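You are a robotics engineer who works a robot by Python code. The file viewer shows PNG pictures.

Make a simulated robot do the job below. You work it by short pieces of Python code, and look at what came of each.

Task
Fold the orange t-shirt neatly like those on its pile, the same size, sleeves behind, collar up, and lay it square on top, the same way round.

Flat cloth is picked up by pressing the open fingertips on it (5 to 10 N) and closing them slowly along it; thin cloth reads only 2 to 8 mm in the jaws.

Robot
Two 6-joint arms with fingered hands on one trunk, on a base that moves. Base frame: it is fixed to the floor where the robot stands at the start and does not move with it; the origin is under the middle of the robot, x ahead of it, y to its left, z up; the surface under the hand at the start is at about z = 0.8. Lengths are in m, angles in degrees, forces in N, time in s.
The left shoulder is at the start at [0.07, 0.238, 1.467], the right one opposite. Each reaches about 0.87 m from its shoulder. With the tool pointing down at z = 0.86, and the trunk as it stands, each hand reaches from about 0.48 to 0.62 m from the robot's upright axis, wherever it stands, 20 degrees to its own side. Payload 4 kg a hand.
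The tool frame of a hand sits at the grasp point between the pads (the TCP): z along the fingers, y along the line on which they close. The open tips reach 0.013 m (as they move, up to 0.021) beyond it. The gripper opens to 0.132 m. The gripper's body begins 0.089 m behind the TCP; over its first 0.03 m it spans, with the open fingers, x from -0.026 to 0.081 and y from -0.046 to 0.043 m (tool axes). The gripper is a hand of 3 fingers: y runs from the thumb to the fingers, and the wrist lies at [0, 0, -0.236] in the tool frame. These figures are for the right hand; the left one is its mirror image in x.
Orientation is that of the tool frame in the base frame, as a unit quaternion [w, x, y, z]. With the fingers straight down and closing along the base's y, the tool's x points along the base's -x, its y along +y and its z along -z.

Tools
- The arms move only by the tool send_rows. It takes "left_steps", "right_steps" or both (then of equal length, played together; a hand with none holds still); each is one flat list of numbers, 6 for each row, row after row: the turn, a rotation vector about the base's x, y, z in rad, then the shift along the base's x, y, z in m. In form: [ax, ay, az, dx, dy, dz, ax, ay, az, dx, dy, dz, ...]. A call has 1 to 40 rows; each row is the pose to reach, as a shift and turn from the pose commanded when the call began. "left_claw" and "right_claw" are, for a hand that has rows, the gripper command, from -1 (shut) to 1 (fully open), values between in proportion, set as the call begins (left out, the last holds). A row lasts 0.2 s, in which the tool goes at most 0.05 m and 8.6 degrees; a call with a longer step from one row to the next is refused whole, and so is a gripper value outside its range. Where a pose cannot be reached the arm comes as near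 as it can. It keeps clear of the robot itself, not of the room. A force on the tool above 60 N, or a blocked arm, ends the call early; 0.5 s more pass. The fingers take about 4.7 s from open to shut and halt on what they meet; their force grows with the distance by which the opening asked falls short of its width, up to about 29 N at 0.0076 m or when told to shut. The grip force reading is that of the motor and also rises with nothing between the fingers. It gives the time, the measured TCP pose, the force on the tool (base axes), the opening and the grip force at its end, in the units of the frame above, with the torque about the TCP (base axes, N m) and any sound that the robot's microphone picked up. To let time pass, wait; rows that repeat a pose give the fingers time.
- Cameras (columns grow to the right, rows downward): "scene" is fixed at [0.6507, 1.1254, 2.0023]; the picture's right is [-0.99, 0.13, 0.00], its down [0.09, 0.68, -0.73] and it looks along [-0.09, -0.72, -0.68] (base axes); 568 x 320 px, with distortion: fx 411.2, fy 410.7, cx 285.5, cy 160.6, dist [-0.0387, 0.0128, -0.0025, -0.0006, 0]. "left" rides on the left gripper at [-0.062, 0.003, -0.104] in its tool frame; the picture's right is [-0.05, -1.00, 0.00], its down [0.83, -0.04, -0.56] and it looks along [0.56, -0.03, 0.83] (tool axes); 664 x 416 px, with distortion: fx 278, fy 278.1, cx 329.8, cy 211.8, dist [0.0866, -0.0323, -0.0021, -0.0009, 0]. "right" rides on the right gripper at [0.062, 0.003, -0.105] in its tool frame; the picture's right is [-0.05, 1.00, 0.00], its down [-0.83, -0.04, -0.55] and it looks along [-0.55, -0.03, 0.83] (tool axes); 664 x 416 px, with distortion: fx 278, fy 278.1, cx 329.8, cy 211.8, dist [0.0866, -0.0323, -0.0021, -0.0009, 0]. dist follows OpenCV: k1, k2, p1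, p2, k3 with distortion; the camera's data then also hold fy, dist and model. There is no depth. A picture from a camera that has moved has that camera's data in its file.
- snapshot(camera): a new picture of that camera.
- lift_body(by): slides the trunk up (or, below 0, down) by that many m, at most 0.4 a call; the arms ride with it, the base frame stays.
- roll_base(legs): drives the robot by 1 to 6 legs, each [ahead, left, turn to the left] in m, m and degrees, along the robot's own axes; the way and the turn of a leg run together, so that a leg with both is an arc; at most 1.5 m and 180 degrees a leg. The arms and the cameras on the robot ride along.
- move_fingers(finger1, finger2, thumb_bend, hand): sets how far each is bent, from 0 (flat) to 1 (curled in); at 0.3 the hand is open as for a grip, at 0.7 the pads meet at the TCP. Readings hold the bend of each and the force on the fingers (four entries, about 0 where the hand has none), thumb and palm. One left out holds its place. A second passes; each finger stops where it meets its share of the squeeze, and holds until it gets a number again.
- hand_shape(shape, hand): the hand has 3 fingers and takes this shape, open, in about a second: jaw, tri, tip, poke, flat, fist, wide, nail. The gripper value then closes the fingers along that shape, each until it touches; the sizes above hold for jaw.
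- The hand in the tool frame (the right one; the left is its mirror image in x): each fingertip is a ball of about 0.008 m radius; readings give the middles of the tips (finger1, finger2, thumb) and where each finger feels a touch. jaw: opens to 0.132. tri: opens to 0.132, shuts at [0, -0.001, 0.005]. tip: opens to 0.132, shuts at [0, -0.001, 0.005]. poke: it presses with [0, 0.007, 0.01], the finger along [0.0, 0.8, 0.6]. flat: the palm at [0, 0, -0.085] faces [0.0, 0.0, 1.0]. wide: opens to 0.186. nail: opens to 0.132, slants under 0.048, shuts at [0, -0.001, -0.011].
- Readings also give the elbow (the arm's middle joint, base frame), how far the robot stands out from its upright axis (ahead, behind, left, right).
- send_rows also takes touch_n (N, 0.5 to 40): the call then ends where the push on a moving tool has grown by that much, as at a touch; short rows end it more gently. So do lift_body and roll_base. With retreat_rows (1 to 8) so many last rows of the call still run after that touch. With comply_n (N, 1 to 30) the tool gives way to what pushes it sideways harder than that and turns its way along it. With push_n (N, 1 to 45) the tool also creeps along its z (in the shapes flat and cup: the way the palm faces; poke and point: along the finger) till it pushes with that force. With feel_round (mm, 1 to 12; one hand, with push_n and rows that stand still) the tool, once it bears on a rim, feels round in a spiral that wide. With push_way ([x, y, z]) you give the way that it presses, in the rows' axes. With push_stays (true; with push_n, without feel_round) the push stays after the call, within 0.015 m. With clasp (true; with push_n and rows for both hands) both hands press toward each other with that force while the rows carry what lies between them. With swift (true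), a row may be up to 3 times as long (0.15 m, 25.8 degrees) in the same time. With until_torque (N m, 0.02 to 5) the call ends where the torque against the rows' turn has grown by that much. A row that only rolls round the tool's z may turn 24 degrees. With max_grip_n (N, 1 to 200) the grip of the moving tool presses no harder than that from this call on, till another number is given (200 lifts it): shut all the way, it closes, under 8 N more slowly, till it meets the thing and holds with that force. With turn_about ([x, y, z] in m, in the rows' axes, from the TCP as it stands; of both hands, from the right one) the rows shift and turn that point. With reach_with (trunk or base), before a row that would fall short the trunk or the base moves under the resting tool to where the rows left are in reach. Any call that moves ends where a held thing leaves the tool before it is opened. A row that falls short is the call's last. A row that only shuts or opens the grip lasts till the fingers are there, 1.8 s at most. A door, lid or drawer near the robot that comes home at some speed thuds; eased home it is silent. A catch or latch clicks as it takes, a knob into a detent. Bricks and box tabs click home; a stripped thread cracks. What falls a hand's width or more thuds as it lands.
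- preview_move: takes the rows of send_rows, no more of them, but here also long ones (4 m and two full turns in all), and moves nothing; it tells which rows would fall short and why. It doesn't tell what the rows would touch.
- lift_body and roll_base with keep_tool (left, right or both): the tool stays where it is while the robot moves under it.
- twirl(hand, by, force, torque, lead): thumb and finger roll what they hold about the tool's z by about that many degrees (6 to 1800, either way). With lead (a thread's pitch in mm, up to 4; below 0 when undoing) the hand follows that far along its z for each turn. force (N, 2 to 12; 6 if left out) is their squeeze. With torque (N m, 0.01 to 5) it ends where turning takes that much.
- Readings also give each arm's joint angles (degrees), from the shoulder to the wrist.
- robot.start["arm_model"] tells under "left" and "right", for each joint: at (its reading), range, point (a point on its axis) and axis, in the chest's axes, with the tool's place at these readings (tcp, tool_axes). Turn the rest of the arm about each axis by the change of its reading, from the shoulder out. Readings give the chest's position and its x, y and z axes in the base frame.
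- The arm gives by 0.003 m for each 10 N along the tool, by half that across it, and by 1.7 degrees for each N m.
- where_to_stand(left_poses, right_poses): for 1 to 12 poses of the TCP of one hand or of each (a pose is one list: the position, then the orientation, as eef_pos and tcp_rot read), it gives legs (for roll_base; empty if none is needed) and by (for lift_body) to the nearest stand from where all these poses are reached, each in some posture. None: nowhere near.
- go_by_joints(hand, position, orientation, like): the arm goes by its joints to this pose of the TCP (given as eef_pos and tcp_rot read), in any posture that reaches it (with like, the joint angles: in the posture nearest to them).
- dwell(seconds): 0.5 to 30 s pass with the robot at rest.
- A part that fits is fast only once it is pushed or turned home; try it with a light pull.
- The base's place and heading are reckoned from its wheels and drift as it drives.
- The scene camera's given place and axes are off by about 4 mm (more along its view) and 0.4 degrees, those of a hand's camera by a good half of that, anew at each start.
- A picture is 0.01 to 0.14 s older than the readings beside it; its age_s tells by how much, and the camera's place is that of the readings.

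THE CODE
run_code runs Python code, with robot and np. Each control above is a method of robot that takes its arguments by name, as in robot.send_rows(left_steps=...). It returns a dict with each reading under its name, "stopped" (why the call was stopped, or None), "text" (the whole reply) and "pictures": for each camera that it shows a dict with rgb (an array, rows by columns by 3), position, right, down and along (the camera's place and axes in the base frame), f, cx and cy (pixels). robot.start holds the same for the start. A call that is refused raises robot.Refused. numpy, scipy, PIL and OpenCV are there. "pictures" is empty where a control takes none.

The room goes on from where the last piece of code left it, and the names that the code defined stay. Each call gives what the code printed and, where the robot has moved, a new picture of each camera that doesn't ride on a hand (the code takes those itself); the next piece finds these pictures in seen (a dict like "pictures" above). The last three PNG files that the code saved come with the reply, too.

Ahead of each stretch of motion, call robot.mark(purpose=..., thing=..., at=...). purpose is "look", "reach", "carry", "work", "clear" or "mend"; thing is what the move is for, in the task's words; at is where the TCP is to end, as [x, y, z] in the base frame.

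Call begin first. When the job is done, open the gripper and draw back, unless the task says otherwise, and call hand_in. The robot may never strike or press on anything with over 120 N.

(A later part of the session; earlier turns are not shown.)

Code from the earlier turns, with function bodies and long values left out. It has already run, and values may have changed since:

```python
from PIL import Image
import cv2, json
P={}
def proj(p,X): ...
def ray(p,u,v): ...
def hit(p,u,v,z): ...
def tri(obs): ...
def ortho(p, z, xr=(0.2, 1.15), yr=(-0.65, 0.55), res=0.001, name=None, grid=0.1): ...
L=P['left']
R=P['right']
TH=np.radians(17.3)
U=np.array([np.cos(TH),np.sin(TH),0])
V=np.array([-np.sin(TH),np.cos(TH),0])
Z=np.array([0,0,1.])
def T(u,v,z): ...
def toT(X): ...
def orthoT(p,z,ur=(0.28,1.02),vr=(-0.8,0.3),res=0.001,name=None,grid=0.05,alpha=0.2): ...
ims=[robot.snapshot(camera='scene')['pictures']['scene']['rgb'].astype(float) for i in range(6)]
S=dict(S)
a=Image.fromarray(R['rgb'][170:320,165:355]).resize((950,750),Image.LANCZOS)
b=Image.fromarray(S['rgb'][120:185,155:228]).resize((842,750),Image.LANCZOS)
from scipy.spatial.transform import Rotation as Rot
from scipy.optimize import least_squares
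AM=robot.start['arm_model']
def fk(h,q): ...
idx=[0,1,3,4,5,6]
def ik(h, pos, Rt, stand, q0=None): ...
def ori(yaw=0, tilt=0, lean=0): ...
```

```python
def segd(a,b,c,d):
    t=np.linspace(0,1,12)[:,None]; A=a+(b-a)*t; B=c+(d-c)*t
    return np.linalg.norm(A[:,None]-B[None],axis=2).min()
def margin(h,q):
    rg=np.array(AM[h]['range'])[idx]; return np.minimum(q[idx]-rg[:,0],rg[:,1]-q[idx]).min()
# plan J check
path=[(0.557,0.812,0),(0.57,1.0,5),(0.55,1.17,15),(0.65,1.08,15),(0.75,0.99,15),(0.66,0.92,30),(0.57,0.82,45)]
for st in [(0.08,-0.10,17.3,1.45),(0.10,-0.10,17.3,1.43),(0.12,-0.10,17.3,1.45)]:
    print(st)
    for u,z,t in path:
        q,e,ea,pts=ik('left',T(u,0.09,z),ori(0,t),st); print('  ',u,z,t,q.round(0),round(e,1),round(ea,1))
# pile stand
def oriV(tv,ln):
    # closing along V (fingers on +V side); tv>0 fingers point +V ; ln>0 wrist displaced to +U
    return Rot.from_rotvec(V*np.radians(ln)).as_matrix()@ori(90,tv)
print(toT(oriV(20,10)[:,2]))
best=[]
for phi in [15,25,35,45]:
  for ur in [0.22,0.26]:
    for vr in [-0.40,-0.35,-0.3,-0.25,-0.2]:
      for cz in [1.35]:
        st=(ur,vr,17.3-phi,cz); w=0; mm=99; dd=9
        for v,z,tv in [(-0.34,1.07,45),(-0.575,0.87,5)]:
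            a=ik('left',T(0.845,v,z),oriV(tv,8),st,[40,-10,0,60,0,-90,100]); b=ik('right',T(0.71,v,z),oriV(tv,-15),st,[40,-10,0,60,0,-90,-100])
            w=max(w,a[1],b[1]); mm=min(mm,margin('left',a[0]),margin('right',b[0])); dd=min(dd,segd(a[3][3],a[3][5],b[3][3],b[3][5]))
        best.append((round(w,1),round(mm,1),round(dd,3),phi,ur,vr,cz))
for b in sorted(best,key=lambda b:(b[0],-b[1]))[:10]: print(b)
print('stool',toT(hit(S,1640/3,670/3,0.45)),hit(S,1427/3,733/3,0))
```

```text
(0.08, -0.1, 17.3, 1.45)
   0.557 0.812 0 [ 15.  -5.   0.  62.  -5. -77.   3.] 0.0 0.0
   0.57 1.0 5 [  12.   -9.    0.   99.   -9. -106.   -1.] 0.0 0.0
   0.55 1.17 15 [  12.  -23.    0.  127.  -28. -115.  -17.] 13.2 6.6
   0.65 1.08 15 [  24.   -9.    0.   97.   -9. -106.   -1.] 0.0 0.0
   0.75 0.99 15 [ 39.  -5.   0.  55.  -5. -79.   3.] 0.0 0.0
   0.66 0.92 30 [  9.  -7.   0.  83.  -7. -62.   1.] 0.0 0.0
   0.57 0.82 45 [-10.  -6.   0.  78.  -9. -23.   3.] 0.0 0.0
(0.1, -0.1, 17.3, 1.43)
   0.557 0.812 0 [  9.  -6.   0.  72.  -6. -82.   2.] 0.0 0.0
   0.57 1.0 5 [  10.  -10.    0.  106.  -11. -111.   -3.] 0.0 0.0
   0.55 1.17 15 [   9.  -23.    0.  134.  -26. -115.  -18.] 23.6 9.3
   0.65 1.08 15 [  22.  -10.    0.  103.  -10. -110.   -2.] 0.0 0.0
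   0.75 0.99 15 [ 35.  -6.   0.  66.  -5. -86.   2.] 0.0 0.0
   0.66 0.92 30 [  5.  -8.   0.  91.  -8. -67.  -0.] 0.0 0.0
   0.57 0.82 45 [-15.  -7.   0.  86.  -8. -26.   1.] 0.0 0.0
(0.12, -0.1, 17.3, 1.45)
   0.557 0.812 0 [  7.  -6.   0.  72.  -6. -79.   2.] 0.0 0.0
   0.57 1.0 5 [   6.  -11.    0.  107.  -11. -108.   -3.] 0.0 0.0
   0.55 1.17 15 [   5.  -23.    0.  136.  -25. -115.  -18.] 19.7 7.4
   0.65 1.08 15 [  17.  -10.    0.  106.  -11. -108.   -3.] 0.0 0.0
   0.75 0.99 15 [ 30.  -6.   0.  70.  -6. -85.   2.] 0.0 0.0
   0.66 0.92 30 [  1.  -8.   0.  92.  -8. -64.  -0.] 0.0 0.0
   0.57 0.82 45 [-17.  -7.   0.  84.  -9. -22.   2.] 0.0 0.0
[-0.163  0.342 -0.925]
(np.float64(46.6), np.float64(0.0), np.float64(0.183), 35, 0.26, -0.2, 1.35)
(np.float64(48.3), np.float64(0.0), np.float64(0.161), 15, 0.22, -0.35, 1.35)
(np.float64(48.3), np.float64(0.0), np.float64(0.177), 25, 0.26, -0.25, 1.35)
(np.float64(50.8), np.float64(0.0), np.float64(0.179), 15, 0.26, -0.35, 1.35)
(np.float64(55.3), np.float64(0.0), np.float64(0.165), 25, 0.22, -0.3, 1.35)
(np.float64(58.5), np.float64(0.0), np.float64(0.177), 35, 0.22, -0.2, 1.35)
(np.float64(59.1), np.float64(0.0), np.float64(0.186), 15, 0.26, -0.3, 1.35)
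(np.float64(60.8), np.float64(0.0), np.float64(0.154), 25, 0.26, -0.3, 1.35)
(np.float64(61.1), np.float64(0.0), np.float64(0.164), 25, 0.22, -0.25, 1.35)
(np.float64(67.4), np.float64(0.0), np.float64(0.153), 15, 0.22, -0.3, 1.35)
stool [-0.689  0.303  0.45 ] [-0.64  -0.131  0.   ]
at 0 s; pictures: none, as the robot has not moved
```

```python
import time
IDX=idx
def fkW(h,x,st):
    q=np.zeros(7); q[IDX]=x; a,b,pts=fk(h,q)
    Rc=Rot.from_euler('z',st[2]-17.3,degrees=True).as_matrix(); c=np.array([st[0],st[1],st[3]])
    return Rc@a+c,Rc@b,pts@Rc.T+c   # in table axes
RG={h:np.array(AM[h]['range'])[IDX] for h in AM}
def solve(ways,st0,tmax=(45,45,20),wend=1.0,fixcz=True):
    n=len(ways)
    x0=np.r_[st0,np.tile(np.r_[40,-10,50,0,-90,110,40,-10,50,0,-90,-100],n)]
    lo=np.r_[0.0,-0.42,-60,1.15,np.tile(np.r_[RG['left'][:,0]+3,RG['right'][:,0]+3],n)]
    hi=np.r_[0.30,0.3,30,1.48,np.tile(np.r_[RG['left'][:,1]-3,RG['right'][:,1]-3],n)]
    for i in range(n): lo[4+12*i+2]=15; lo[4+12*i+8]=15
    def f(x):
        st=x[:4]; r=[]; ph=np.radians(17.3-st[2])
        r.append(max(0,st[0]-0.04*np.cos(ph)+0.115*abs(np.sin(ph))-0.29)*1000)
        for i,(pl,pr,(t0,t1)) in enumerate(ways):
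            PT=[]
            for j,(h,p) in enumerate([('left',pl),('right',pr)]):
                a,b,pts=fkW(h,x[4+12*i+6*j:10+12*i+6*j],st); PT.append(pts)
                r+=list((a-p)*1000)
                xx=b[:,0]; tv=np.degrees(np.arcsin(b[1,2])); 
                r+=[np.degrees(np.arcsin(xx[1]))*0.5,np.degrees(np.arcsin(xx[2]))*0.2,max(0,t0-tv)+max(0,tv-t1)]
            r.append(max(0,0.13-segd(PT[0][3],PT[0][5],PT[1][3],PT[1][5]))*1000)
        return np.array(r)
    s=least_squares(f,x0,bounds=(lo,hi),x_scale=np.r_[.01,.01,1,.01,np.ones(12*n)],max_nfev=40)
    st=s.x[:4]; print('stand',st,'phi',17.3-st[2],'cost',s.cost)
    for i in range(n):
        for j,h in enumerate(['left','right']):
            q=s.x[4+12*i+6*j:10+12*i+6*j]; a,b,pts=fkW(h,q,st)
            print('  ',h,q.round(0),'err',((a-ways[i][j])*1000).round(0),'tv %.0f yaw %.0f lean %.0f'%(np.degrees(np.arcsin(b[1,2])),np.degrees(np.arcsin(b[1,0])),np.degrees(np.arcsin(b[2,0]))),'wrist',pts[5],'elbow',pts[3])
    return s
t=time.time()
solve([((0.845,-0.575,0.87),(0.71,-0.575,0.87),(0,18))],[0.25,-0.25,-15,1.3]);
solve([((0.845,-0.35,1.06),(0.71,-0.35,1.06),(-20,45)),((0.845,-0.575,0.87),(0.71,-0.575,0.87),(0,18))],[0.25,-0.25,-15,1.35]);
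print(time.time()-t)
```

```text
stand [  0.267  -0.299 -12.677   1.303] phi 29.977312412312834 cost 0.0075714096483196075
   left [ 57. -18.  26. -10. -85. 136.] err [-0.  0.  0.] tv -0 yaw 0 lean -0 wrist [ 0.844 -0.575  1.106] elbow [ 0.631 -0.348  1.165]
   right [  31.  -20.   69.   -0. -108. -109.] err [-0. -0.  0.] tv 18 yaw 0 lean -0 wrist [ 0.71  -0.648  1.095] elbow [ 0.416 -0.534  1.061]
stand [ 0.171 -0.225 -9.692  1.199] phi 26.992407382725272 cost 238.95539028612328
   left [  48.   -2.   99.    8. -112.  118.] err [-2.  1.  1.] tv -23 yaw -1 lean -28 wrist [ 0.742 -0.259  1.254] elbow [ 0.564 -0.168  1.008]
   right [  79.  -20.   19.   54. -112.  -77.] err [-0. -4. -0.] tv 55 yaw -3 lean 14 wrist [ 0.754 -0.548  1.188] elbow [ 0.44  -0.507  1.171]
   left [ 71. -20.  15. -10. -61. 135.] err [-1.  5.  1.] tv -16 yaw -1 lean -20 wrist [ 0.765 -0.504  1.083] elbow [ 0.55  -0.275  1.129]
   right [  52.  -15.   56.   -0. -105. -106.] err [-0.  0.  0.] tv 8 yaw 0 lean -5 wrist [ 0.687 -0.607  1.103] elbow [ 0.393 -0.514  1.032]
0.6422185897827148
at 0 s; pictures: none, as the robot has not moved
```

```python
LEG=np.array([0.38,0.19])
def legclear(st):
    ph=np.radians(st[2]-17.3); d=LEG-st[:2]; f=d@[np.cos(ph),np.sin(ph)]; l=d@[-np.sin(ph),np.cos(ph)]
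    q=np.abs([f,l])-[0.15,0.15]; return np.linalg.norm(np.maximum(q,0))+min(max(q),0)-0.09-0.025
def solve(ways,st0,seed=0,verbose=True,ulo=0.0,leanw=0.15):
    rng=np.random.default_rng(seed); n=len(ways)
    x0=np.r_[st0,np.tile(np.r_[40,-10,50,0,-90,110,40,-10,50,0,-90,-100],n)+rng.normal(0,5,12*n)]
    lo=np.r_[ulo,-0.42,-60,1.15,np.tile(np.r_[RG['left'][:,0]+3,RG['right'][:,0]+3],n)]
    hi=np.r_[0.31,0.3,30,1.48,np.tile(np.r_[RG['left'][:,1]-3,RG['right'][:,1]-3],n)]
    for i in range(n): lo[4+12*i+2]=18; lo[4+12*i+8]=18
    x0=np.clip(x0,lo+1e-3,hi-1e-3)
    def f(x):
        st=x[:4]; r=[]; ph=np.radians(17.3-st[2])
        r.append(max(0,st[0]-0.04*np.cos(ph)+0.115*abs(np.sin(ph))-0.285)*1000)
        r.append(max(0,0.04-legclear(st))*1000)
        for i,(pl,pr,tl,tr) in enumerate(ways):
            PT=[]
            for j,(h,p,(t0,t1)) in enumerate([('left',pl,tl),('right',pr,tr)]):
                a,b,pts=fkW(h,x[4+12*i+6*j:10+12*i+6*j],st); PT.append(pts)
                r+=list((a-p)*1000)
                xx=b[:,0]; tv=np.degrees(np.arcsin(b[1,2])); 
                r+=[np.degrees(np.arcsin(xx[1]))*0.5,np.degrees(np.arcsin(xx[2]))*leanw,max(0,t0-tv)+max(0,tv-t1),max(0,-0.67-pts[5][1])*1000]
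            r.append(max(0,0.13-segd(PT[0][3],PT[0][5],PT[1][3],PT[1][5]))*1000)
        return np.array(r)
    s=least_squares(f,x0,bounds=(lo,hi),x_scale=np.r_[.01,.01,1,.01,np.ones(12*n)],max_nfev=80)
    s.ways=ways
    return s
def show(s):
    ways=s.ways; st=s.x[:4]; print('stand',st,'phi %.1f'%(17.3-st[2]),'cost %.1f'%s.cost,'leg %.3f'%legclear(st))
    for i in range(len(ways)):
        for j,h in enumerate(['left','right']):
            q=s.x[4+12*i+6*j:10+12*i+6*j]; a,b,pts=fkW(h,q,st)
            print('  ',h,q.round(0),'err',((a-ways[i][j])*1000).round(0),'tv %.0f yaw %.0f lean %.0f'%(np.degrees(np.arcsin(b[1,2])),np.degrees(np.arcsin(b[1,0])),np.degrees(np.arcsin(b[2,0]))),'wrist',pts[5],'elbow',pts[3])
end=((0.845,-0.575,0.87),(0.71,-0.575,0.87),(-15,15),(-15,20))
for v0,z0 in [(-0.37,1.05),(-0.44,1.0),(-0.50,0.95)]:
    ss=[solve([((0.845,v0,z0),(0.71,v0,z0),(-45,45),(-45,55)),end],[0.28,vr,17.3-ph,1.35],seed=k) for k,(vr,ph) in enumerate([(-0.4,5),(-0.35,15),(-0.28,28)])]
    show(min(ss,key=lambda s:s.cost))
```

```text
stand [ 0.142 -0.286 -4.426  1.15 ] phi 21.7 cost 5.6 leg 0.265
   left [  64.   12.   65.   52. -108.  128.] err [-0. -0.  0.] tv -44 yaw -0 lean -0 wrist [ 0.845 -0.205  1.219] elbow [ 0.591 -0.139  1.042]
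   right [  71.  -20.   41.   54. -112.  -67.] err [ 0. -0.  0.] tv 55 yaw -1 lean 7 wrist [ 0.73  -0.565  1.183] elbow [ 0.43  -0.54   1.083]
   left [ 74. -20.  18.  -6. -68. 129.] err [-0.  0.  0.] tv -16 yaw -1 lean -20 wrist [ 0.766 -0.512  1.084] elbow [ 0.528 -0.303  1.097]
   right [  61.  -13.   48.   10. -112.  -97.] err [-0. -0.  0.] tv 16 yaw -0 lean 0 wrist [ 0.71  -0.639  1.098] elbow [ 0.409 -0.574  1.024]
stand [ 0.231 -0.371 -1.041  1.339] phi 18.3 cost 0.0 leg 0.314
   left [  41.   -9.   75.    4. -112.  115.] err [ 0. -0.  0.] tv -11 yaw 0 lean -0 wrist [ 0.845 -0.395  1.232] elbow [ 0.57  -0.286  1.119]
   right [  26.  -20.   78.   39. -110.  -85.] err [ 0.  0. -0.] tv 55 yaw -0 lean 0 wrist [ 0.71  -0.634  1.136] elbow [ 0.405 -0.566  1.082]
   left [ 57. -17.  19.   4. -69. 121.] err [-0.  0.  0.] tv -15 yaw -0 lean -0 wrist [ 0.845 -0.514  1.098] elbow [ 0.6   -0.34   1.198]
   right [  26.  -15.   71.    6. -102. -100.] err [ 0. -0.  0.] tv 20 yaw 0 lean 0 wrist [ 0.71  -0.656  1.092] elbow [ 0.401 -0.589  1.075]
stand [  0.251  -0.346 -11.123   1.388] phi 28.4 cost 0.0 leg 0.268
   left [  36.   -9.   65.   -5. -100.  123.] err [0. 0. 0.] tv -3 yaw -0 lean 0 wrist [ 0.845 -0.488  1.186] elbow [ 0.581 -0.315  1.151]
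   right [  31.  -19.   56.   28. -102. -103.] err [ 0.  0. -0.] tv 46 yaw 0 lean 0 wrist [ 0.71  -0.67   1.114] elbow [ 0.407 -0.581  1.147]
   left [ 42. -10.  40.   5. -73. 123.] err [0. 0. 0.] tv -15 yaw -0 lean -0 wrist [ 0.845 -0.514  1.098] elbow [ 0.599 -0.329  1.173]
   right [  31.  -20.   52.    2.  -91. -107.] err [ 0. -0.  0.] tv 20 yaw -0 lean 0 wrist [ 0.71  -0.656  1.092] elbow [ 0.408 -0.577  1.147]
at 0 s; pictures: none, as the robot has not moved
```

```python
st0=toT([0.0036,0.0012,0]); 
for cz,path in [(1.32,[(0.557,0.812,0),(0.54,0.95,10),(0.53,1.03,20),(0.53,1.06,25)]),(1.45,[(0.50,1.17,30),(0.47,1.17,30),(0.58,1.08,30),(0.68,0.99,35),(0.60,0.92,40),(0.52,0.82,45)]),(1.40,[(0.50,1.17,35),(0.47,1.17,35),(0.68,0.99,35),(0.52,0.82,45)])]:
    print(cz)
    for u,z,t in path:
        o=[]
        for h,v in [('left',0.09),('right',-0.29)]:
            q,e,ea,pts=ik(h,T(u,v,z),ori(0,t),(st0[0],st0[1],0.1,cz)); o+=[q.round(0),round(e,1)]
        print('  ',u,z,t,*o)
```

```text
1.32
   0.557 0.812 0 [  16.    2.    0.   84.    2. -100.   17.] 0.0 [ 46. -12.   0.  35.  -9. -82.  -7.] 0.0
   0.54 0.95 10 [  13.   -1.    0.  113.   -5. -115.   15.] 3.9 [  33.  -16.    0.   81.  -12. -105.  -14.] 0.0
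   0.53 1.03 20 [  12.  -13.    0.  128.  -23. -115.    3.] 7.7 [  31.  -18.    0.   99.  -13. -110.  -17.] 0.0
   0.53 1.06 25 [  13.  -17.    0.  132.  -29. -115.   -2.] 6.0 [  31.  -19.    0.  104.  -12. -111.  -18.] 0.0
1.45
   0.5 1.17 30 [   4.  -22.    0.  138.  -30. -108.   -5.] 0.0 [  20.  -20.    0.  114.  -11. -106.  -21.] 0.0
   0.47 1.17 30 [   1.  -23.    0.  144.  -28. -110.   -7.] 6.6 [  16.  -21.    0.  121.  -12. -108.  -23.] 0.0
   0.58 1.08 30 [  6.  -4.   0. 117. -12. -94.  12.] 0.0 [ 25. -16.   0.  89.  -7. -85. -15.] 0.0
   0.68 0.99 35 [ 14.   1.   0.  87.  -9. -68.  18.] 0.0 [ 41. -12.   0.  45.  -3. -52. -11.] 0.0
   0.6 0.92 40 [ -3.  -3.   0.  93. -17. -52.  22.] 0.0 [ 20. -11.   0.  63.   1. -45. -17.] 0.0
   0.52 0.82 45 [-13.  -7.   0.  80. -36. -27.  40.] 0.0 [  8.  -7.   0.  58.  15. -24. -31.] 0.0
1.4
   0.5 1.17 35 [  10.  -23.    0.  143.  -32. -113.   -9.] 4.6 [  23.  -21.    0.  120.  -11. -109.  -22.] 0.0
   0.47 1.17 35 [   9.  -23.    0.  144.  -32. -115.  -10.] 22.2 [  20.  -22.    0.  126.  -12. -111.  -24.] 0.0
   0.68 0.99 35 [ 16.   2.   0.  94.  -8. -77.  17.] 0.0 [ 40. -13.   0.  56.  -4. -62. -11.] 0.0
   0.52 0.82 45 [-16.  -8.   0.  93. -29. -35.  29.] 0.0 [  4.  -8.   0.  73.  10. -34. -26.] 0.0
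at 0 s; pictures: none, as the robot has not moved
```

```python
from scipy.spatial.transform import Slerp
from scipy.interpolate import PchipInterpolator
last=dict(robot.start)
def q2R(q): return Rot.from_quat([q[1],q[2],q[3],q[0]]).as_matrix()
def R2q(Rm): x,y,z,w=Rot.from_matrix(Rm).as_quat(); return [w,x,y,z]
def pose(h): return np.array(last[h+'_eef_pos']),q2R(last[h+'_tcp_rot'])
def mkrows(ways,step=0.03,astep=6,n=None,ease=True,start=None):
    # ways: {hand:[(pos,R),...]} the same number of waypoints for each hand
    D={};seg=0
    for h,w in ways.items():
        p0,R0=(start or {}).get(h) or pose(h)
        X=np.array([np.zeros(6)]+[np.r_[Rot.from_matrix(Rw@R0.T).as_rotvec(),p-p0] for p,Rw in w]); D[h]=X
        d=np.diff(X,axis=0); seg=np.maximum(seg,np.maximum(np.linalg.norm(d[:,3:],axis=1)/step,np.degrees(np.linalg.norm(d[:,:3],axis=1))/astep))
    s=np.r_[0,np.cumsum(np.maximum(seg,1e-3))]
    if n is None: n=int(np.ceil(s[-1]*(1.25 if ease else 1)))
    n=max(n,1); t=np.arange(1,n+1)/n
    if ease: t=0.5*t+0.5*(3*t*t-2*t**3)
    return {h+'_steps':PchipInterpolator(s,X)(t*s[-1]).ravel().tolist() for h,X in D.items()}
def rep(r,full=False):
    global last
    last=r
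    print('t',r['time'],'stopped',r['stopped'],'chest',r.get('chest position'))
    for h in ['left','right']:
        p,Rm=pose(h)
        print(' ',h,toT(p).round(4),'z->',toT(Rm[:,2]).round(2),'F',toT(r[h+'_wrist_force']).round(1),'w',r[h+'_width'],'gf',r[h+'_gripper_force'],'ff',r[h+'_finger forces'],'q',r[h+'_joint angles'])
    if full: print(r['text'])
    return r
def snap(c): return robot.snapshot(camera=c)['pictures'][c]
def claw(w): return -1+2*w/0.132
W={'left':[(T(0.553,0.09,1.01),ori())],'right':[(T(0.553,-0.29,1.01),ori())]}
rows=mkrows(W,step=0.025); print(len(rows['left_steps'])//6, robot.preview_move(**rows)['text'])
robot.mark(purpose='reach',thing='orange t-shirt, near fold line at shoulder and hem',at=T(0.553,0.09,0.812).tolist())
rep(robot.send_rows(**rows,left_claw=claw(0.046),right_claw=claw(0.046)),True)
L1=snap('left');R1=snap('right')
Image.fromarray(np.hstack([L1['rgb'],R1['rgb']])).save('h.png')
a=orthoT(L1,0.799,ur=(0.36,0.94),vr=(-0.05,0.27),res=0.0006); b=orthoT(R1,0.799,ur=(0.36,0.94),vr=(-0.65,-0.15),res=0.0006)
Image.fromarray(np.hstack([a,b])).save('o1.png')
```

```text
16 every row is in reach
left fingertips at the last pose, as now bent (base frame): [[0.574, 0.26, 1.006], [0.567, 0.283, 1.006], [0.428, 0.227, 1.007]]
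right fingertips at the last pose, as now bent (base frame): [[0.68, -0.08, 1.006], [0.687, -0.103, 1.006], [0.541, -0.136, 1.007]]
t 4.5 stopped None chest [0.0043, 0.0006, 1.4661]
  left [0.552 0.089 1.011] z-> [-0. -0. -1.] F [-0.4  2.2 -1.1] w 0.0454 gf 0.1 ff [0.0, 0.0, 0.1, 0.0, 0.0, 0.0] q [16.7, 2.1, 0.0, 93.5, 2.3, -110.1, 17.5]
  right [ 0.551 -0.29   1.011] z-> [-0.  0. -1.] F [-1.2  0.1  0.9] w 0.0458 gf 0.1 ff [0.1, 0.1, 0.1, 0.0, 0.0, 0.0] q [40.9, -13.5, 0.0, 53.6, -10.0, -95.2, -9.2]
time: 4.5
left_eef_pos: [0.5004, 0.2496, 1.011]
left_tcp_rot: [0.0, 0.593, 0.805, -0.002]
left_wrist_force: [-1.0, 2.0, -1.1]
left_moment: [-0.33, -0.17, -0.02]
left_width: 0.0454
left_gripper_force: 0.1
left_shape: jaw
left_bend: [0.56, 0.56, 0.56]
left_finger forces: [0.0, 0.0, 0.1, 0.0, 0.0, 0.0]
left_fingertips: [[-0.0121, 0.0294, 0.0052], [0.0116, 0.0296, 0.0051], [-0.0002, -0.0325, 0.0046]]
left_joint angles: [16.7, 2.1, 0.0, 93.5, 2.3, -110.1, 17.5]
left_elbow: [0.191, 0.249, 1.168]
right_eef_pos: [0.6126, -0.1129, 1.0111]
right_tcp_rot: [-0.002, 0.594, 0.804, 0.0]
right_wrist_force: [-1.2, -0.3, 0.9]
right_moment: [0.06, -0.3, -0.02]
right_width: 0.0458
right_gripper_force: 0.1
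right_shape: jaw
right_bend: [0.56, 0.56, 0.56]
right_finger forces: [0.1, 0.1, 0.1, 0.0, 0.0, 0.0]
right_fingertips: [[0.0117, 0.0309, 0.005], [-0.0125, 0.0316, 0.0052], [0.0004, -0.032, 0.004]]
right_joint angles: [40.9, -13.5, 0.0, 53.6, -10.0, -95.2, -9.2]
right_elbow: [0.297, -0.163, 1.25]
left joints allow a turn about the tool's z of: [190.0, -150.0]
right joints allow a turn about the tool's z of: [180.0, -160.0]
trunk travel left (down, up): [-0.912, 0.028]
robot x, y, heading: [0.0036, 0.0012, 0.1]
stands out: [0.68, 0.24, 0.3, 0.3]
chest position: [0.0043, 0.0006, 1.4661]
chest axes: [[1.0, 0.0, -0.0029], [0.0, 1.0, -0.0004], [0.0029, 0.0004, 1.0]]
at 4 s; pictures: scene, h.png, o1.png
```

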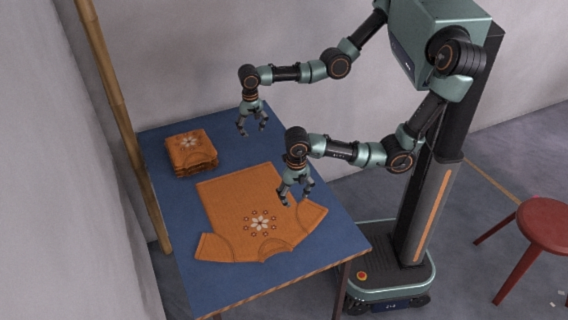

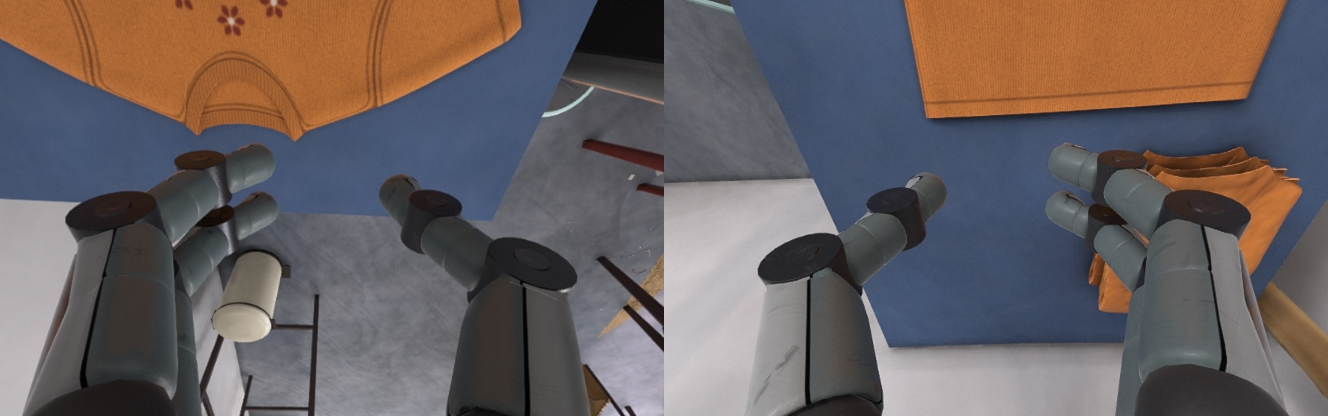

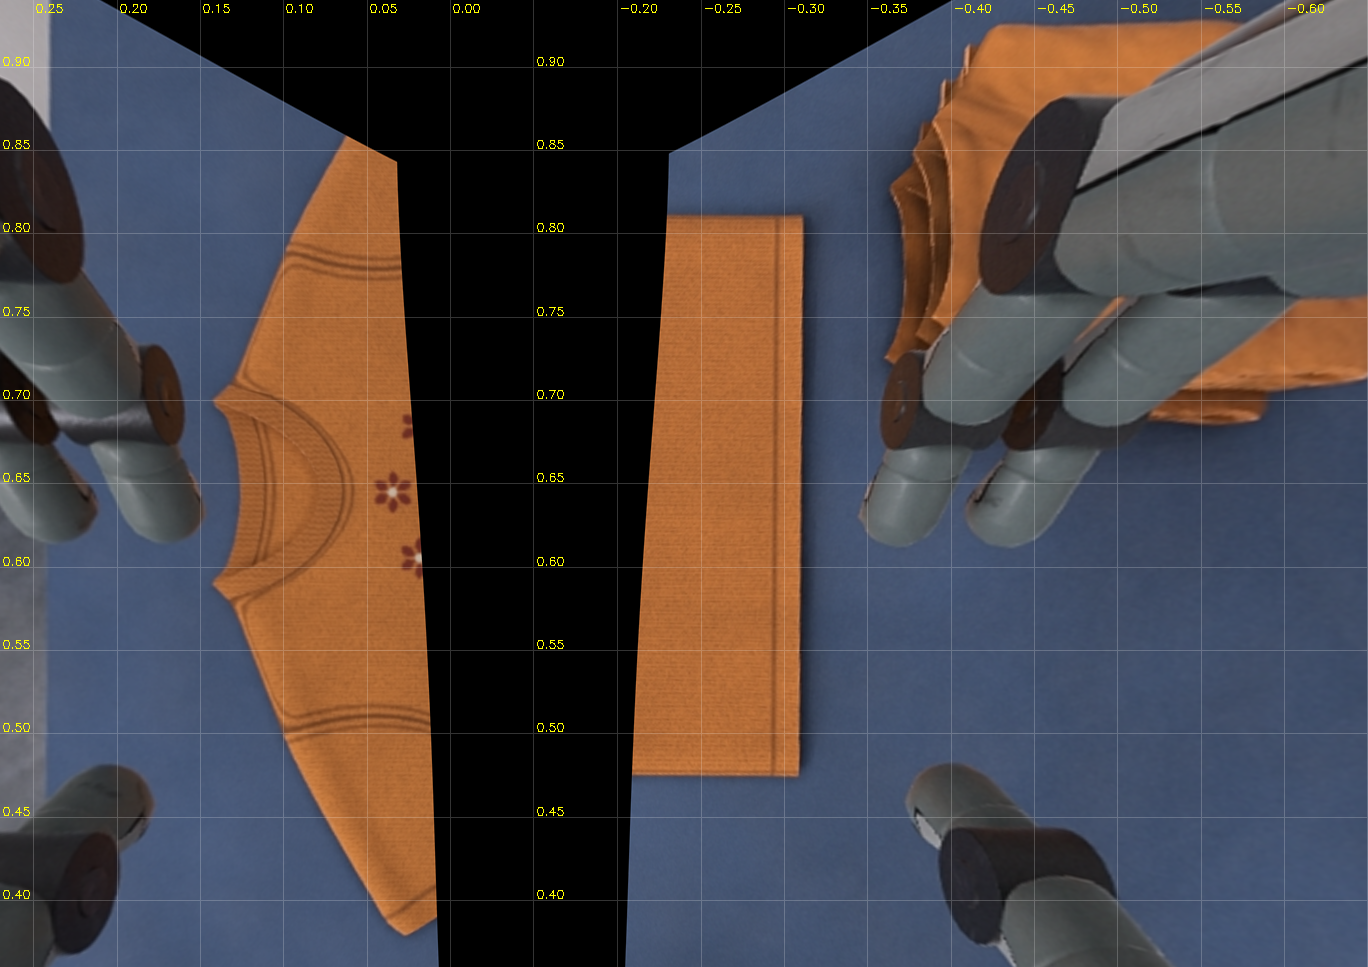

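```python
rep(robot.lift_body(by=-0.14))
L2=snap('left');R2=snap('right')
Image.fromarray(np.vstack([np.hstack([L1['rgb'],R1['rgb']]),np.hstack([L2['rgb'],R2['rgb']])])).save('h.png')
a=orthoT(L2,0.799,ur=(0.40,0.84),vr=(0.0,0.27),res=0.0005); b=orthoT(R2,0.799,ur=(0.40,0.84),vr=(-0.6,-0.2),res=0.0005)
Image.fromarray(np.hstack([a,b])).save('o1.png')
```

```text
t 6.7 stopped None chest [0.0036, 0.0006, 1.3259]
  left [0.551 0.089 0.872] z-> [-0. -0. -1.] F [-0.4  2.1 -1.5] w 0.0454 gf 0.0 ff [0.0, 0.1, 0.0, 0.1, 0.0, 0.0] q [16.7, 2.0, 0.0, 93.6, 2.2, -110.3, 17.5]
  right [ 0.551 -0.29   0.872] z-> [-0.  0. -1.] F [-1.2 -0.1  1.1] w 0.0458 gf 0.1 ff [0.1, 0.0, 0.0, 0.0, 0.0, 0.0] q [40.9, -13.5, 0.0, 53.7, -10.1, -95.2, -9.2]
at 7 s; pictures: scene, h.png, o1.png
```

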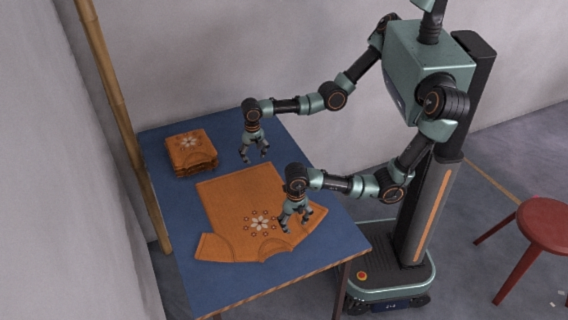

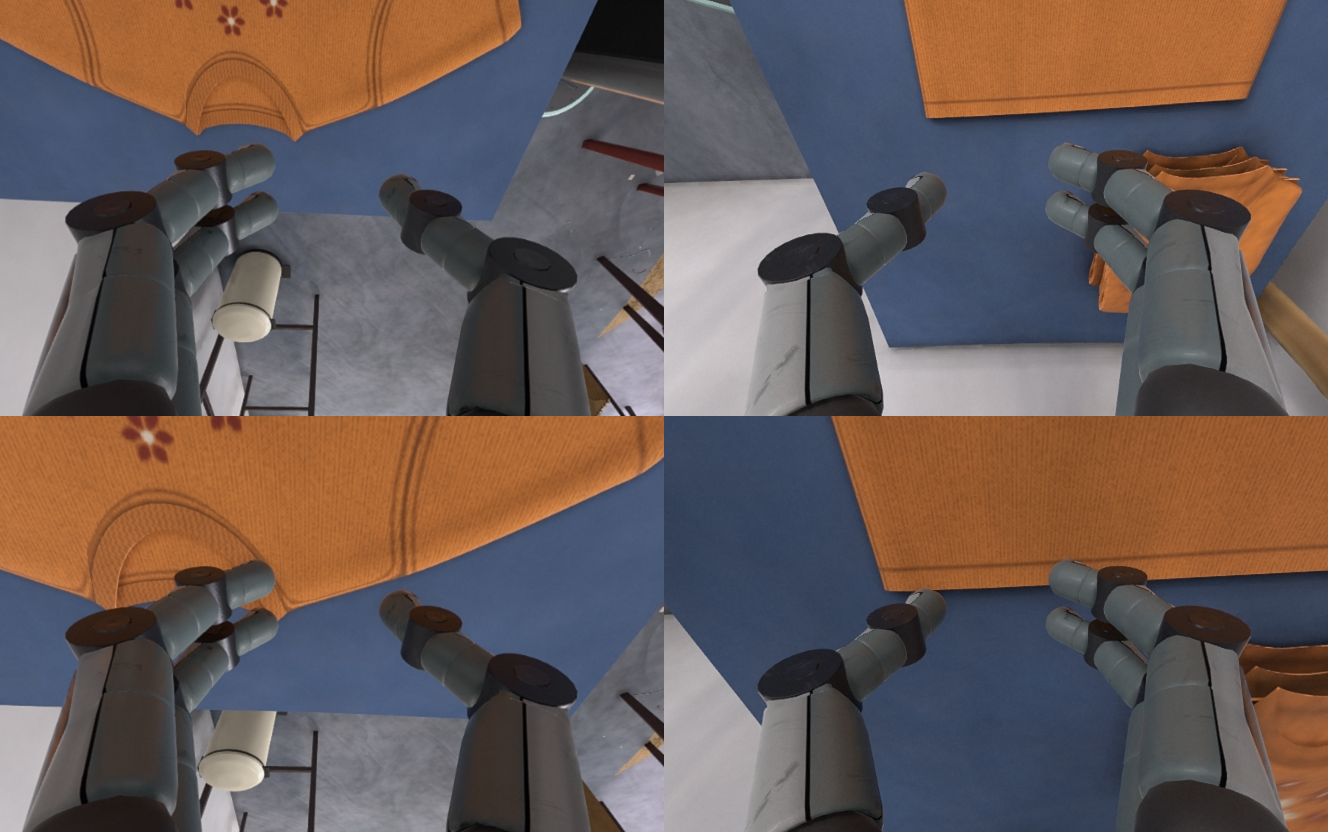

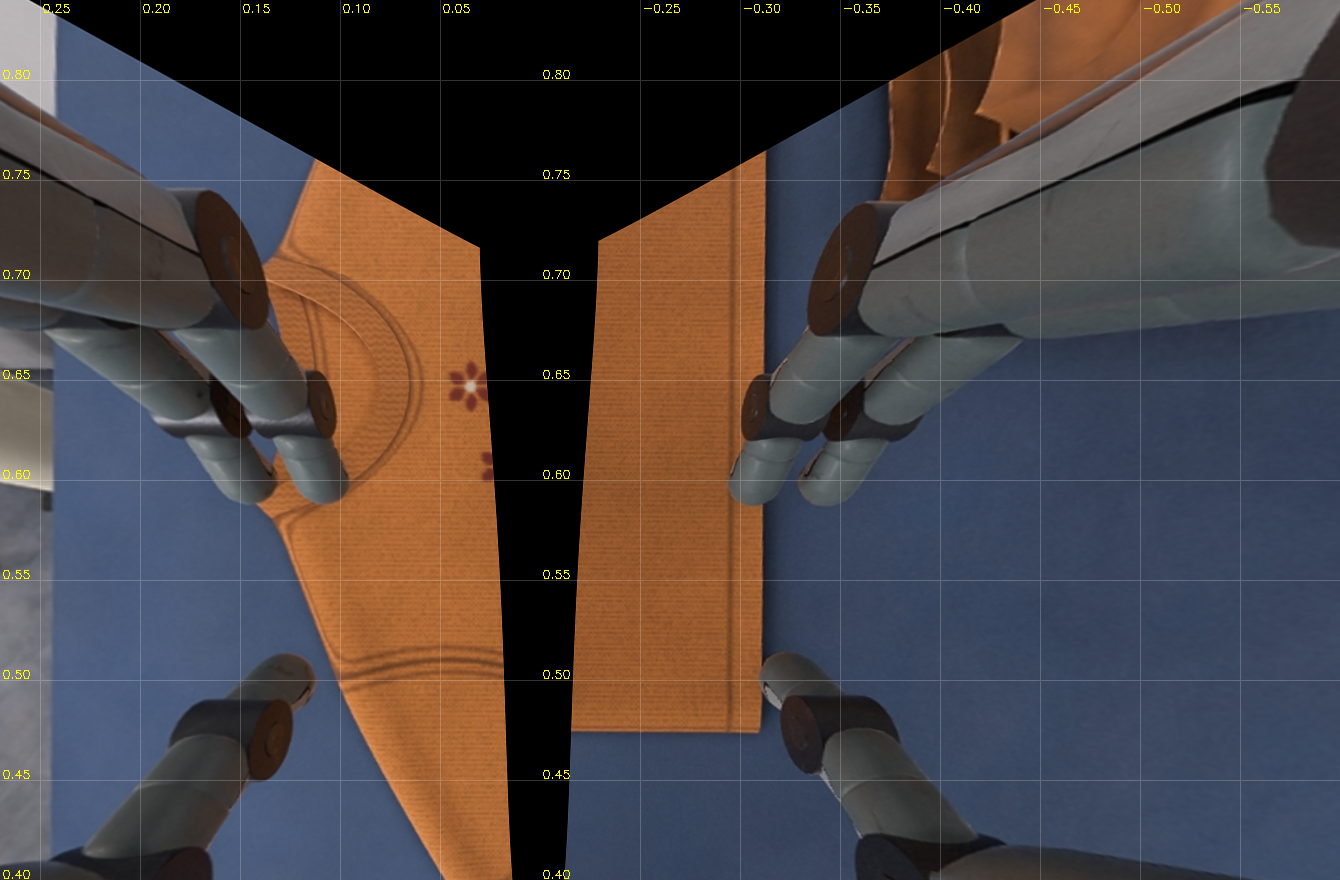

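```python
W={'left':[(T(0.553,0.093,0.820),ori())],'right':[(T(0.552,-0.285,0.820),ori())]}
rep(robot.send_rows(**mkrows(W,step=0.015)))
z6=[0.]*6
r=rep(robot.send_rows(left_steps=z6*6,right_steps=z6*6,push_n=7),True)
```

```text
t 8.1 stopped None chest [0.004, 0.0005, 1.3259]
  left [0.553 0.093 0.819] z-> [ 0.  0. -1.] F [-0.1  2.1 -1.3] w 0.0454 gf 0.1 ff [0.1, 0.1, 0.0, 0.1, 0.0, 0.1] q [15.0, 2.2, 0.0, 86.4, 1.9, -101.0, 17.1]
  right [ 0.552 -0.286  0.82 ] z-> [ 0. -0. -1.] F [-1.2 -0.1  1. ] w 0.0458 gf 0.0 ff [0.1, 0.0, 0.0, 0.1, 0.0, 0.0] q [42.1, -12.9, 0.0, 42.2, -9.7, -84.7, -8.0]
t 9.6 stopped None chest [0.0014, 0.0001, 1.326]
  left [0.553 0.093 0.815] z-> [ 0.01  0.   -1.  ] F [-1.2  3.   7.8] w 0.0461 gf 0.0 ff [0.0, 0.0, 0.0, 0.0, 0.0, 0.1] q [15.0, 2.1, 0.0, 85.5, 1.8, -99.8, 17.1]
  right [ 0.552 -0.286  0.816] z-> [ 0. -0. -1.] F [-1.9 -0.1  5.9] w 0.0453 gf 0.1 ff [0.0, 0.0, 0.0, 0.0, 0.1, 0.0] q [43.0, -12.8, 0.0, 39.7, -9.5, -83.2, -7.7]
time: 9.6
left_eef_pos: [0.5009, 0.253, 0.8154]
left_tcp_rot: [0.003, 0.593, 0.805, 0.005]
left_wrist_force: [-2.0, 2.5, 7.8]
left_mean force: [-1.53, 2.36, 5.22]
left_moment: [-0.29, -0.19, 0.0]
left_width: 0.0461
left_gripper_force: 0.0
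left_shape: jaw
left_bend: [0.56, 0.56, 0.56]
left_finger forces: [0.0, 0.0, 0.0, 0.0, 0.0, 0.1]
left_fingertips: [[-0.012, 0.0318, 0.0056], [0.0118, 0.0313, 0.0048], [-0.0002, -0.0325, 0.0046]]
left_joint angles: [15.0, 2.1, 0.0, 85.5, 1.8, -99.8, 17.1]
left_elbow: [0.182, 0.25, 1.025]
right_eef_pos: [0.6121, -0.1088, 0.8158]
right_tcp_rot: [0.002, 0.591, 0.807, 0.001]
right_wrist_force: [-1.8, -0.7, 5.9]
right_mean force: [-1.05, -0.63, 3.28]
right_moment: [0.05, -0.32, -0.02]
right_width: 0.0453
right_gripper_force: 0.1
right_shape: jaw
right_bend: [0.56, 0.56, 0.56]
right_finger forces: [0.0, 0.0, 0.0, 0.0, 0.1, 0.0]
right_fingertips: [[0.0117, 0.0309, 0.005], [-0.0125, 0.0316, 0.0052], [0.0004, -0.032, 0.004]]
right_joint angles: [43.0, -12.8, 0.0, 39.7, -9.5, -83.2, -7.7]
right_elbow: [0.3049, -0.167, 1.118]
left joints allow a turn about the tool's z of: [190.0, -150.0]
right joints allow a turn about the tool's z of: [180.0, -160.0]
trunk travel left (down, up): [-0.772, 0.168]
robot x, y, heading: [0.0036, 0.0012, 0.1]
stands out: [0.68, 0.24, 0.3, 0.3]
chest position: [0.0014, 0.0001, 1.326]
chest axes: [[1.0, 0.0, -0.001], [0.0, 1.0, -0.0001], [0.001, 0.0001, 1.0]]
at 10 s; pictures: scene
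```

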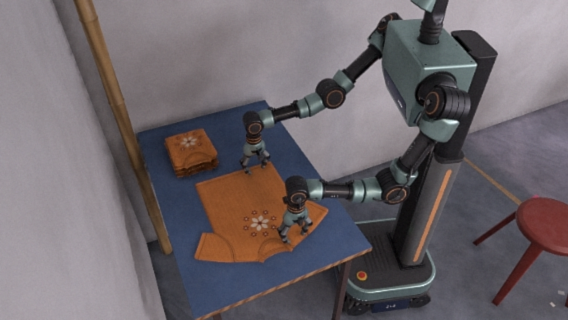

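```python
r=rep(robot.send_rows(left_steps=z6*10,right_steps=z6*10,push_n=7,left_claw=-1,right_claw=-1))
print(r['left_fingertips'],r['right_fingertips'])
def hands(name='h.png'):
    a=snap('left');b=snap('right'); Image.fromarray(np.hstack([a['rgb'],b['rgb']])).save(name); return a,b
def scn(name='s.png',box=(120,90,400,300),k=4,n=4):
    ps=[snap('scene') for i in range(n)]; p=dict(ps[0]); p['rgb']=np.mean([q['rgb'] for q in ps],0).astype(np.uint8)
    im=Image.fromarray(p['rgb']).crop(box); im.resize((im.width*k,im.height*k),Image.LANCZOS).save(name); return p
L3,R3=hands(); S3=scn()
```

```text
t 14.2 stopped None chest [0.0016, 0.0001, 1.3259]
  left [0.553 0.092 0.813] z-> [ 0.  0. -1.] F [-1.6  1.5  8. ] w 0.0104 gf 29.4 ff [0.1, 0.1, 0.0, 0.0, 0.0, 0.1] q [15.2, 2.1, 0.0, 84.8, 1.9, -99.8, 17.1]
  right [ 0.553 -0.286  0.816] z-> [ 0.01 -0.   -1.  ] F [-0.1  0.6  5.9] w 0.0 gf 28.7 ff [0.0, 0.0, 0.0, 0.0, 0.0, 0.0] q [43.1, -12.8, 0.0, 39.5, -9.4, -82.9, -7.7]
[[-0.0116, -0.0032, 0.0024], [0.0122, -0.0034, 0.0025], [0.0001, -0.0203, 0.0019]] [[0.0109, 0.0028, 0.0053], [-0.0117, 0.0035, 0.0055], [0.0001, -0.0107, 0.0034]]
at 15 s; pictures: scene, h.png, s.png
```

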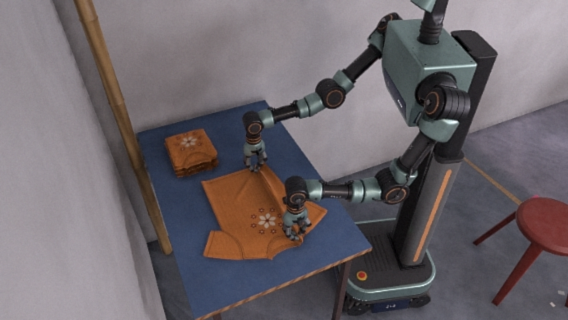

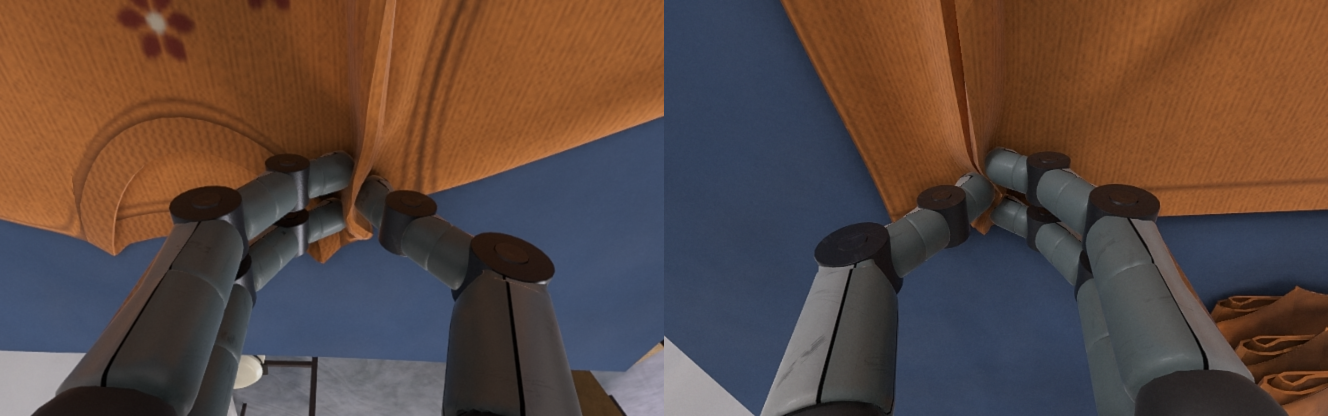

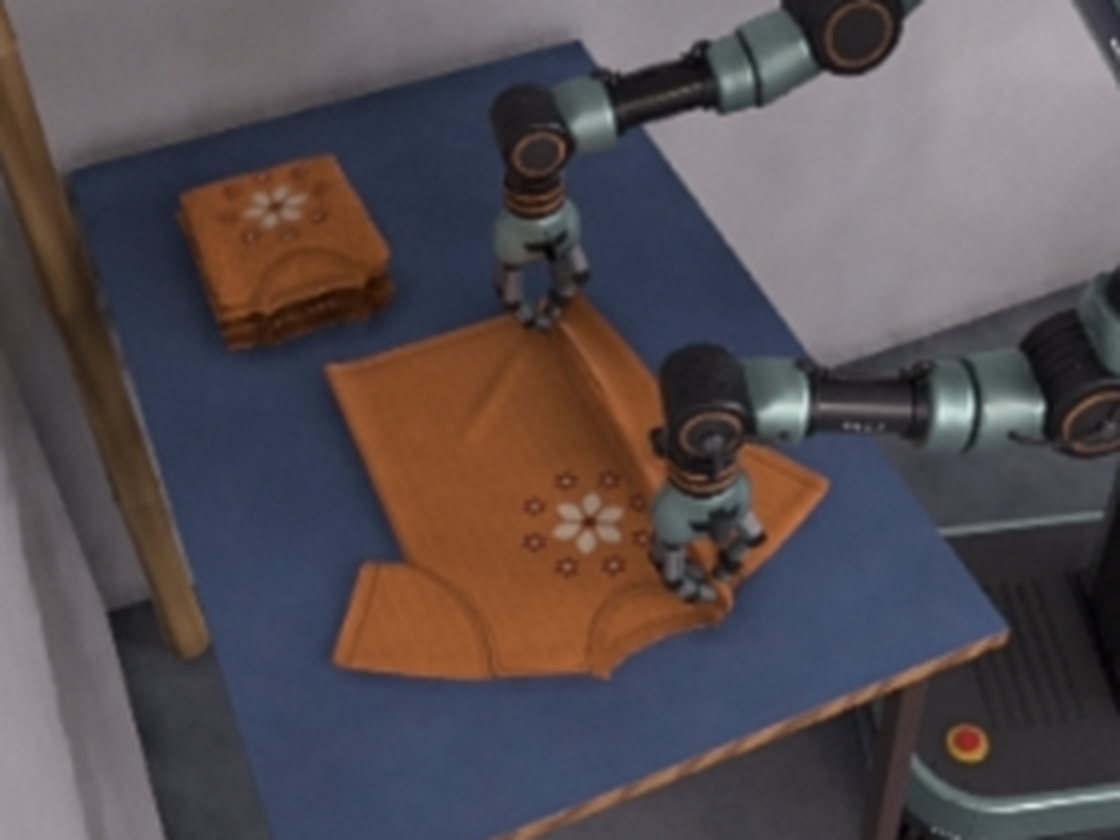

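```python
def crop(p,box,k): 
    im=Image.fromarray(p['rgb']).crop(box); return np.array(im.resize((im.width*k,im.height*k),Image.LANCZOS))
Image.fromarray(np.hstack([crop(L3,(260,60,460,280),4),crop(R3,(210,40,410,260),4)])).save('h.png')
Image.fromarray(crop(R3,(524,270,664,416),6)).save('p.png')
print(r['text'])
```

```text
time: 14.2
left_eef_pos: [0.5009, 0.2524, 0.8133]
left_tcp_rot: [0.0, 0.593, 0.805, 0.002]
left_wrist_force: [-2.0, 1.0, 8.0]
left_mean force: [-1.33, 0.91, 5.85]
left_moment: [-0.34, 0.0, -0.01]
left_width: 0.0104
left_gripper_force: 29.4
left_shape: jaw
left_bend: [0.75, 0.74, 0.61]
left_finger forces: [0.1, 0.1, 0.0, 0.0, 0.0, 0.1]
left_fingertips: [[-0.0116, -0.0032, 0.0024], [0.0122, -0.0034, 0.0025], [0.0001, -0.0203, 0.0019]]
left_joint angles: [15.2, 2.1, 0.0, 84.8, 1.9, -99.8, 17.1]
left_elbow: [0.183, 0.25, 1.025]
right_eef_pos: [0.6132, -0.1085, 0.8156]
right_tcp_rot: [0.003, 0.591, 0.807, 0.002]
right_wrist_force: [-0.3, 0.5, 5.9]
right_mean force: [-0.02, 0.38, 6.64]
right_moment: [0.08, -0.3, -0.01]
right_width: 0.0
right_gripper_force: 28.7
right_shape: jaw
right_bend: [0.72, 0.72, 0.68]
right_finger forces: [0.0, 0.0, 0.0, 0.0, 0.0, 0.0]
right_fingertips: [[0.0109, 0.0028, 0.0053], [-0.0117, 0.0035, 0.0055], [0.0001, -0.0107, 0.0034]]
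right_joint angles: [43.1, -12.8, 0.0, 39.5, -9.4, -82.9, -7.7]
right_elbow: [0.306, -0.167, 1.119]
left joints allow a turn about the tool's z of: [190.0, -150.0]
right joints allow a turn about the tool's z of: [180.0, -160.0]
trunk travel left (down, up): [-0.772, 0.168]
robot x, y, heading: [0.0036, 0.0012, 0.1]
stands out: [0.66, 0.24, 0.3, 0.3]
chest position: [0.0016, 0.0001, 1.3259]
chest axes: [[1.0, 0.0, -0.0012], [0.0, 1.0, -0.0001], [0.0012, 0.0001, 1.0]]
at 15 s; pictures: h.png, p.png
```

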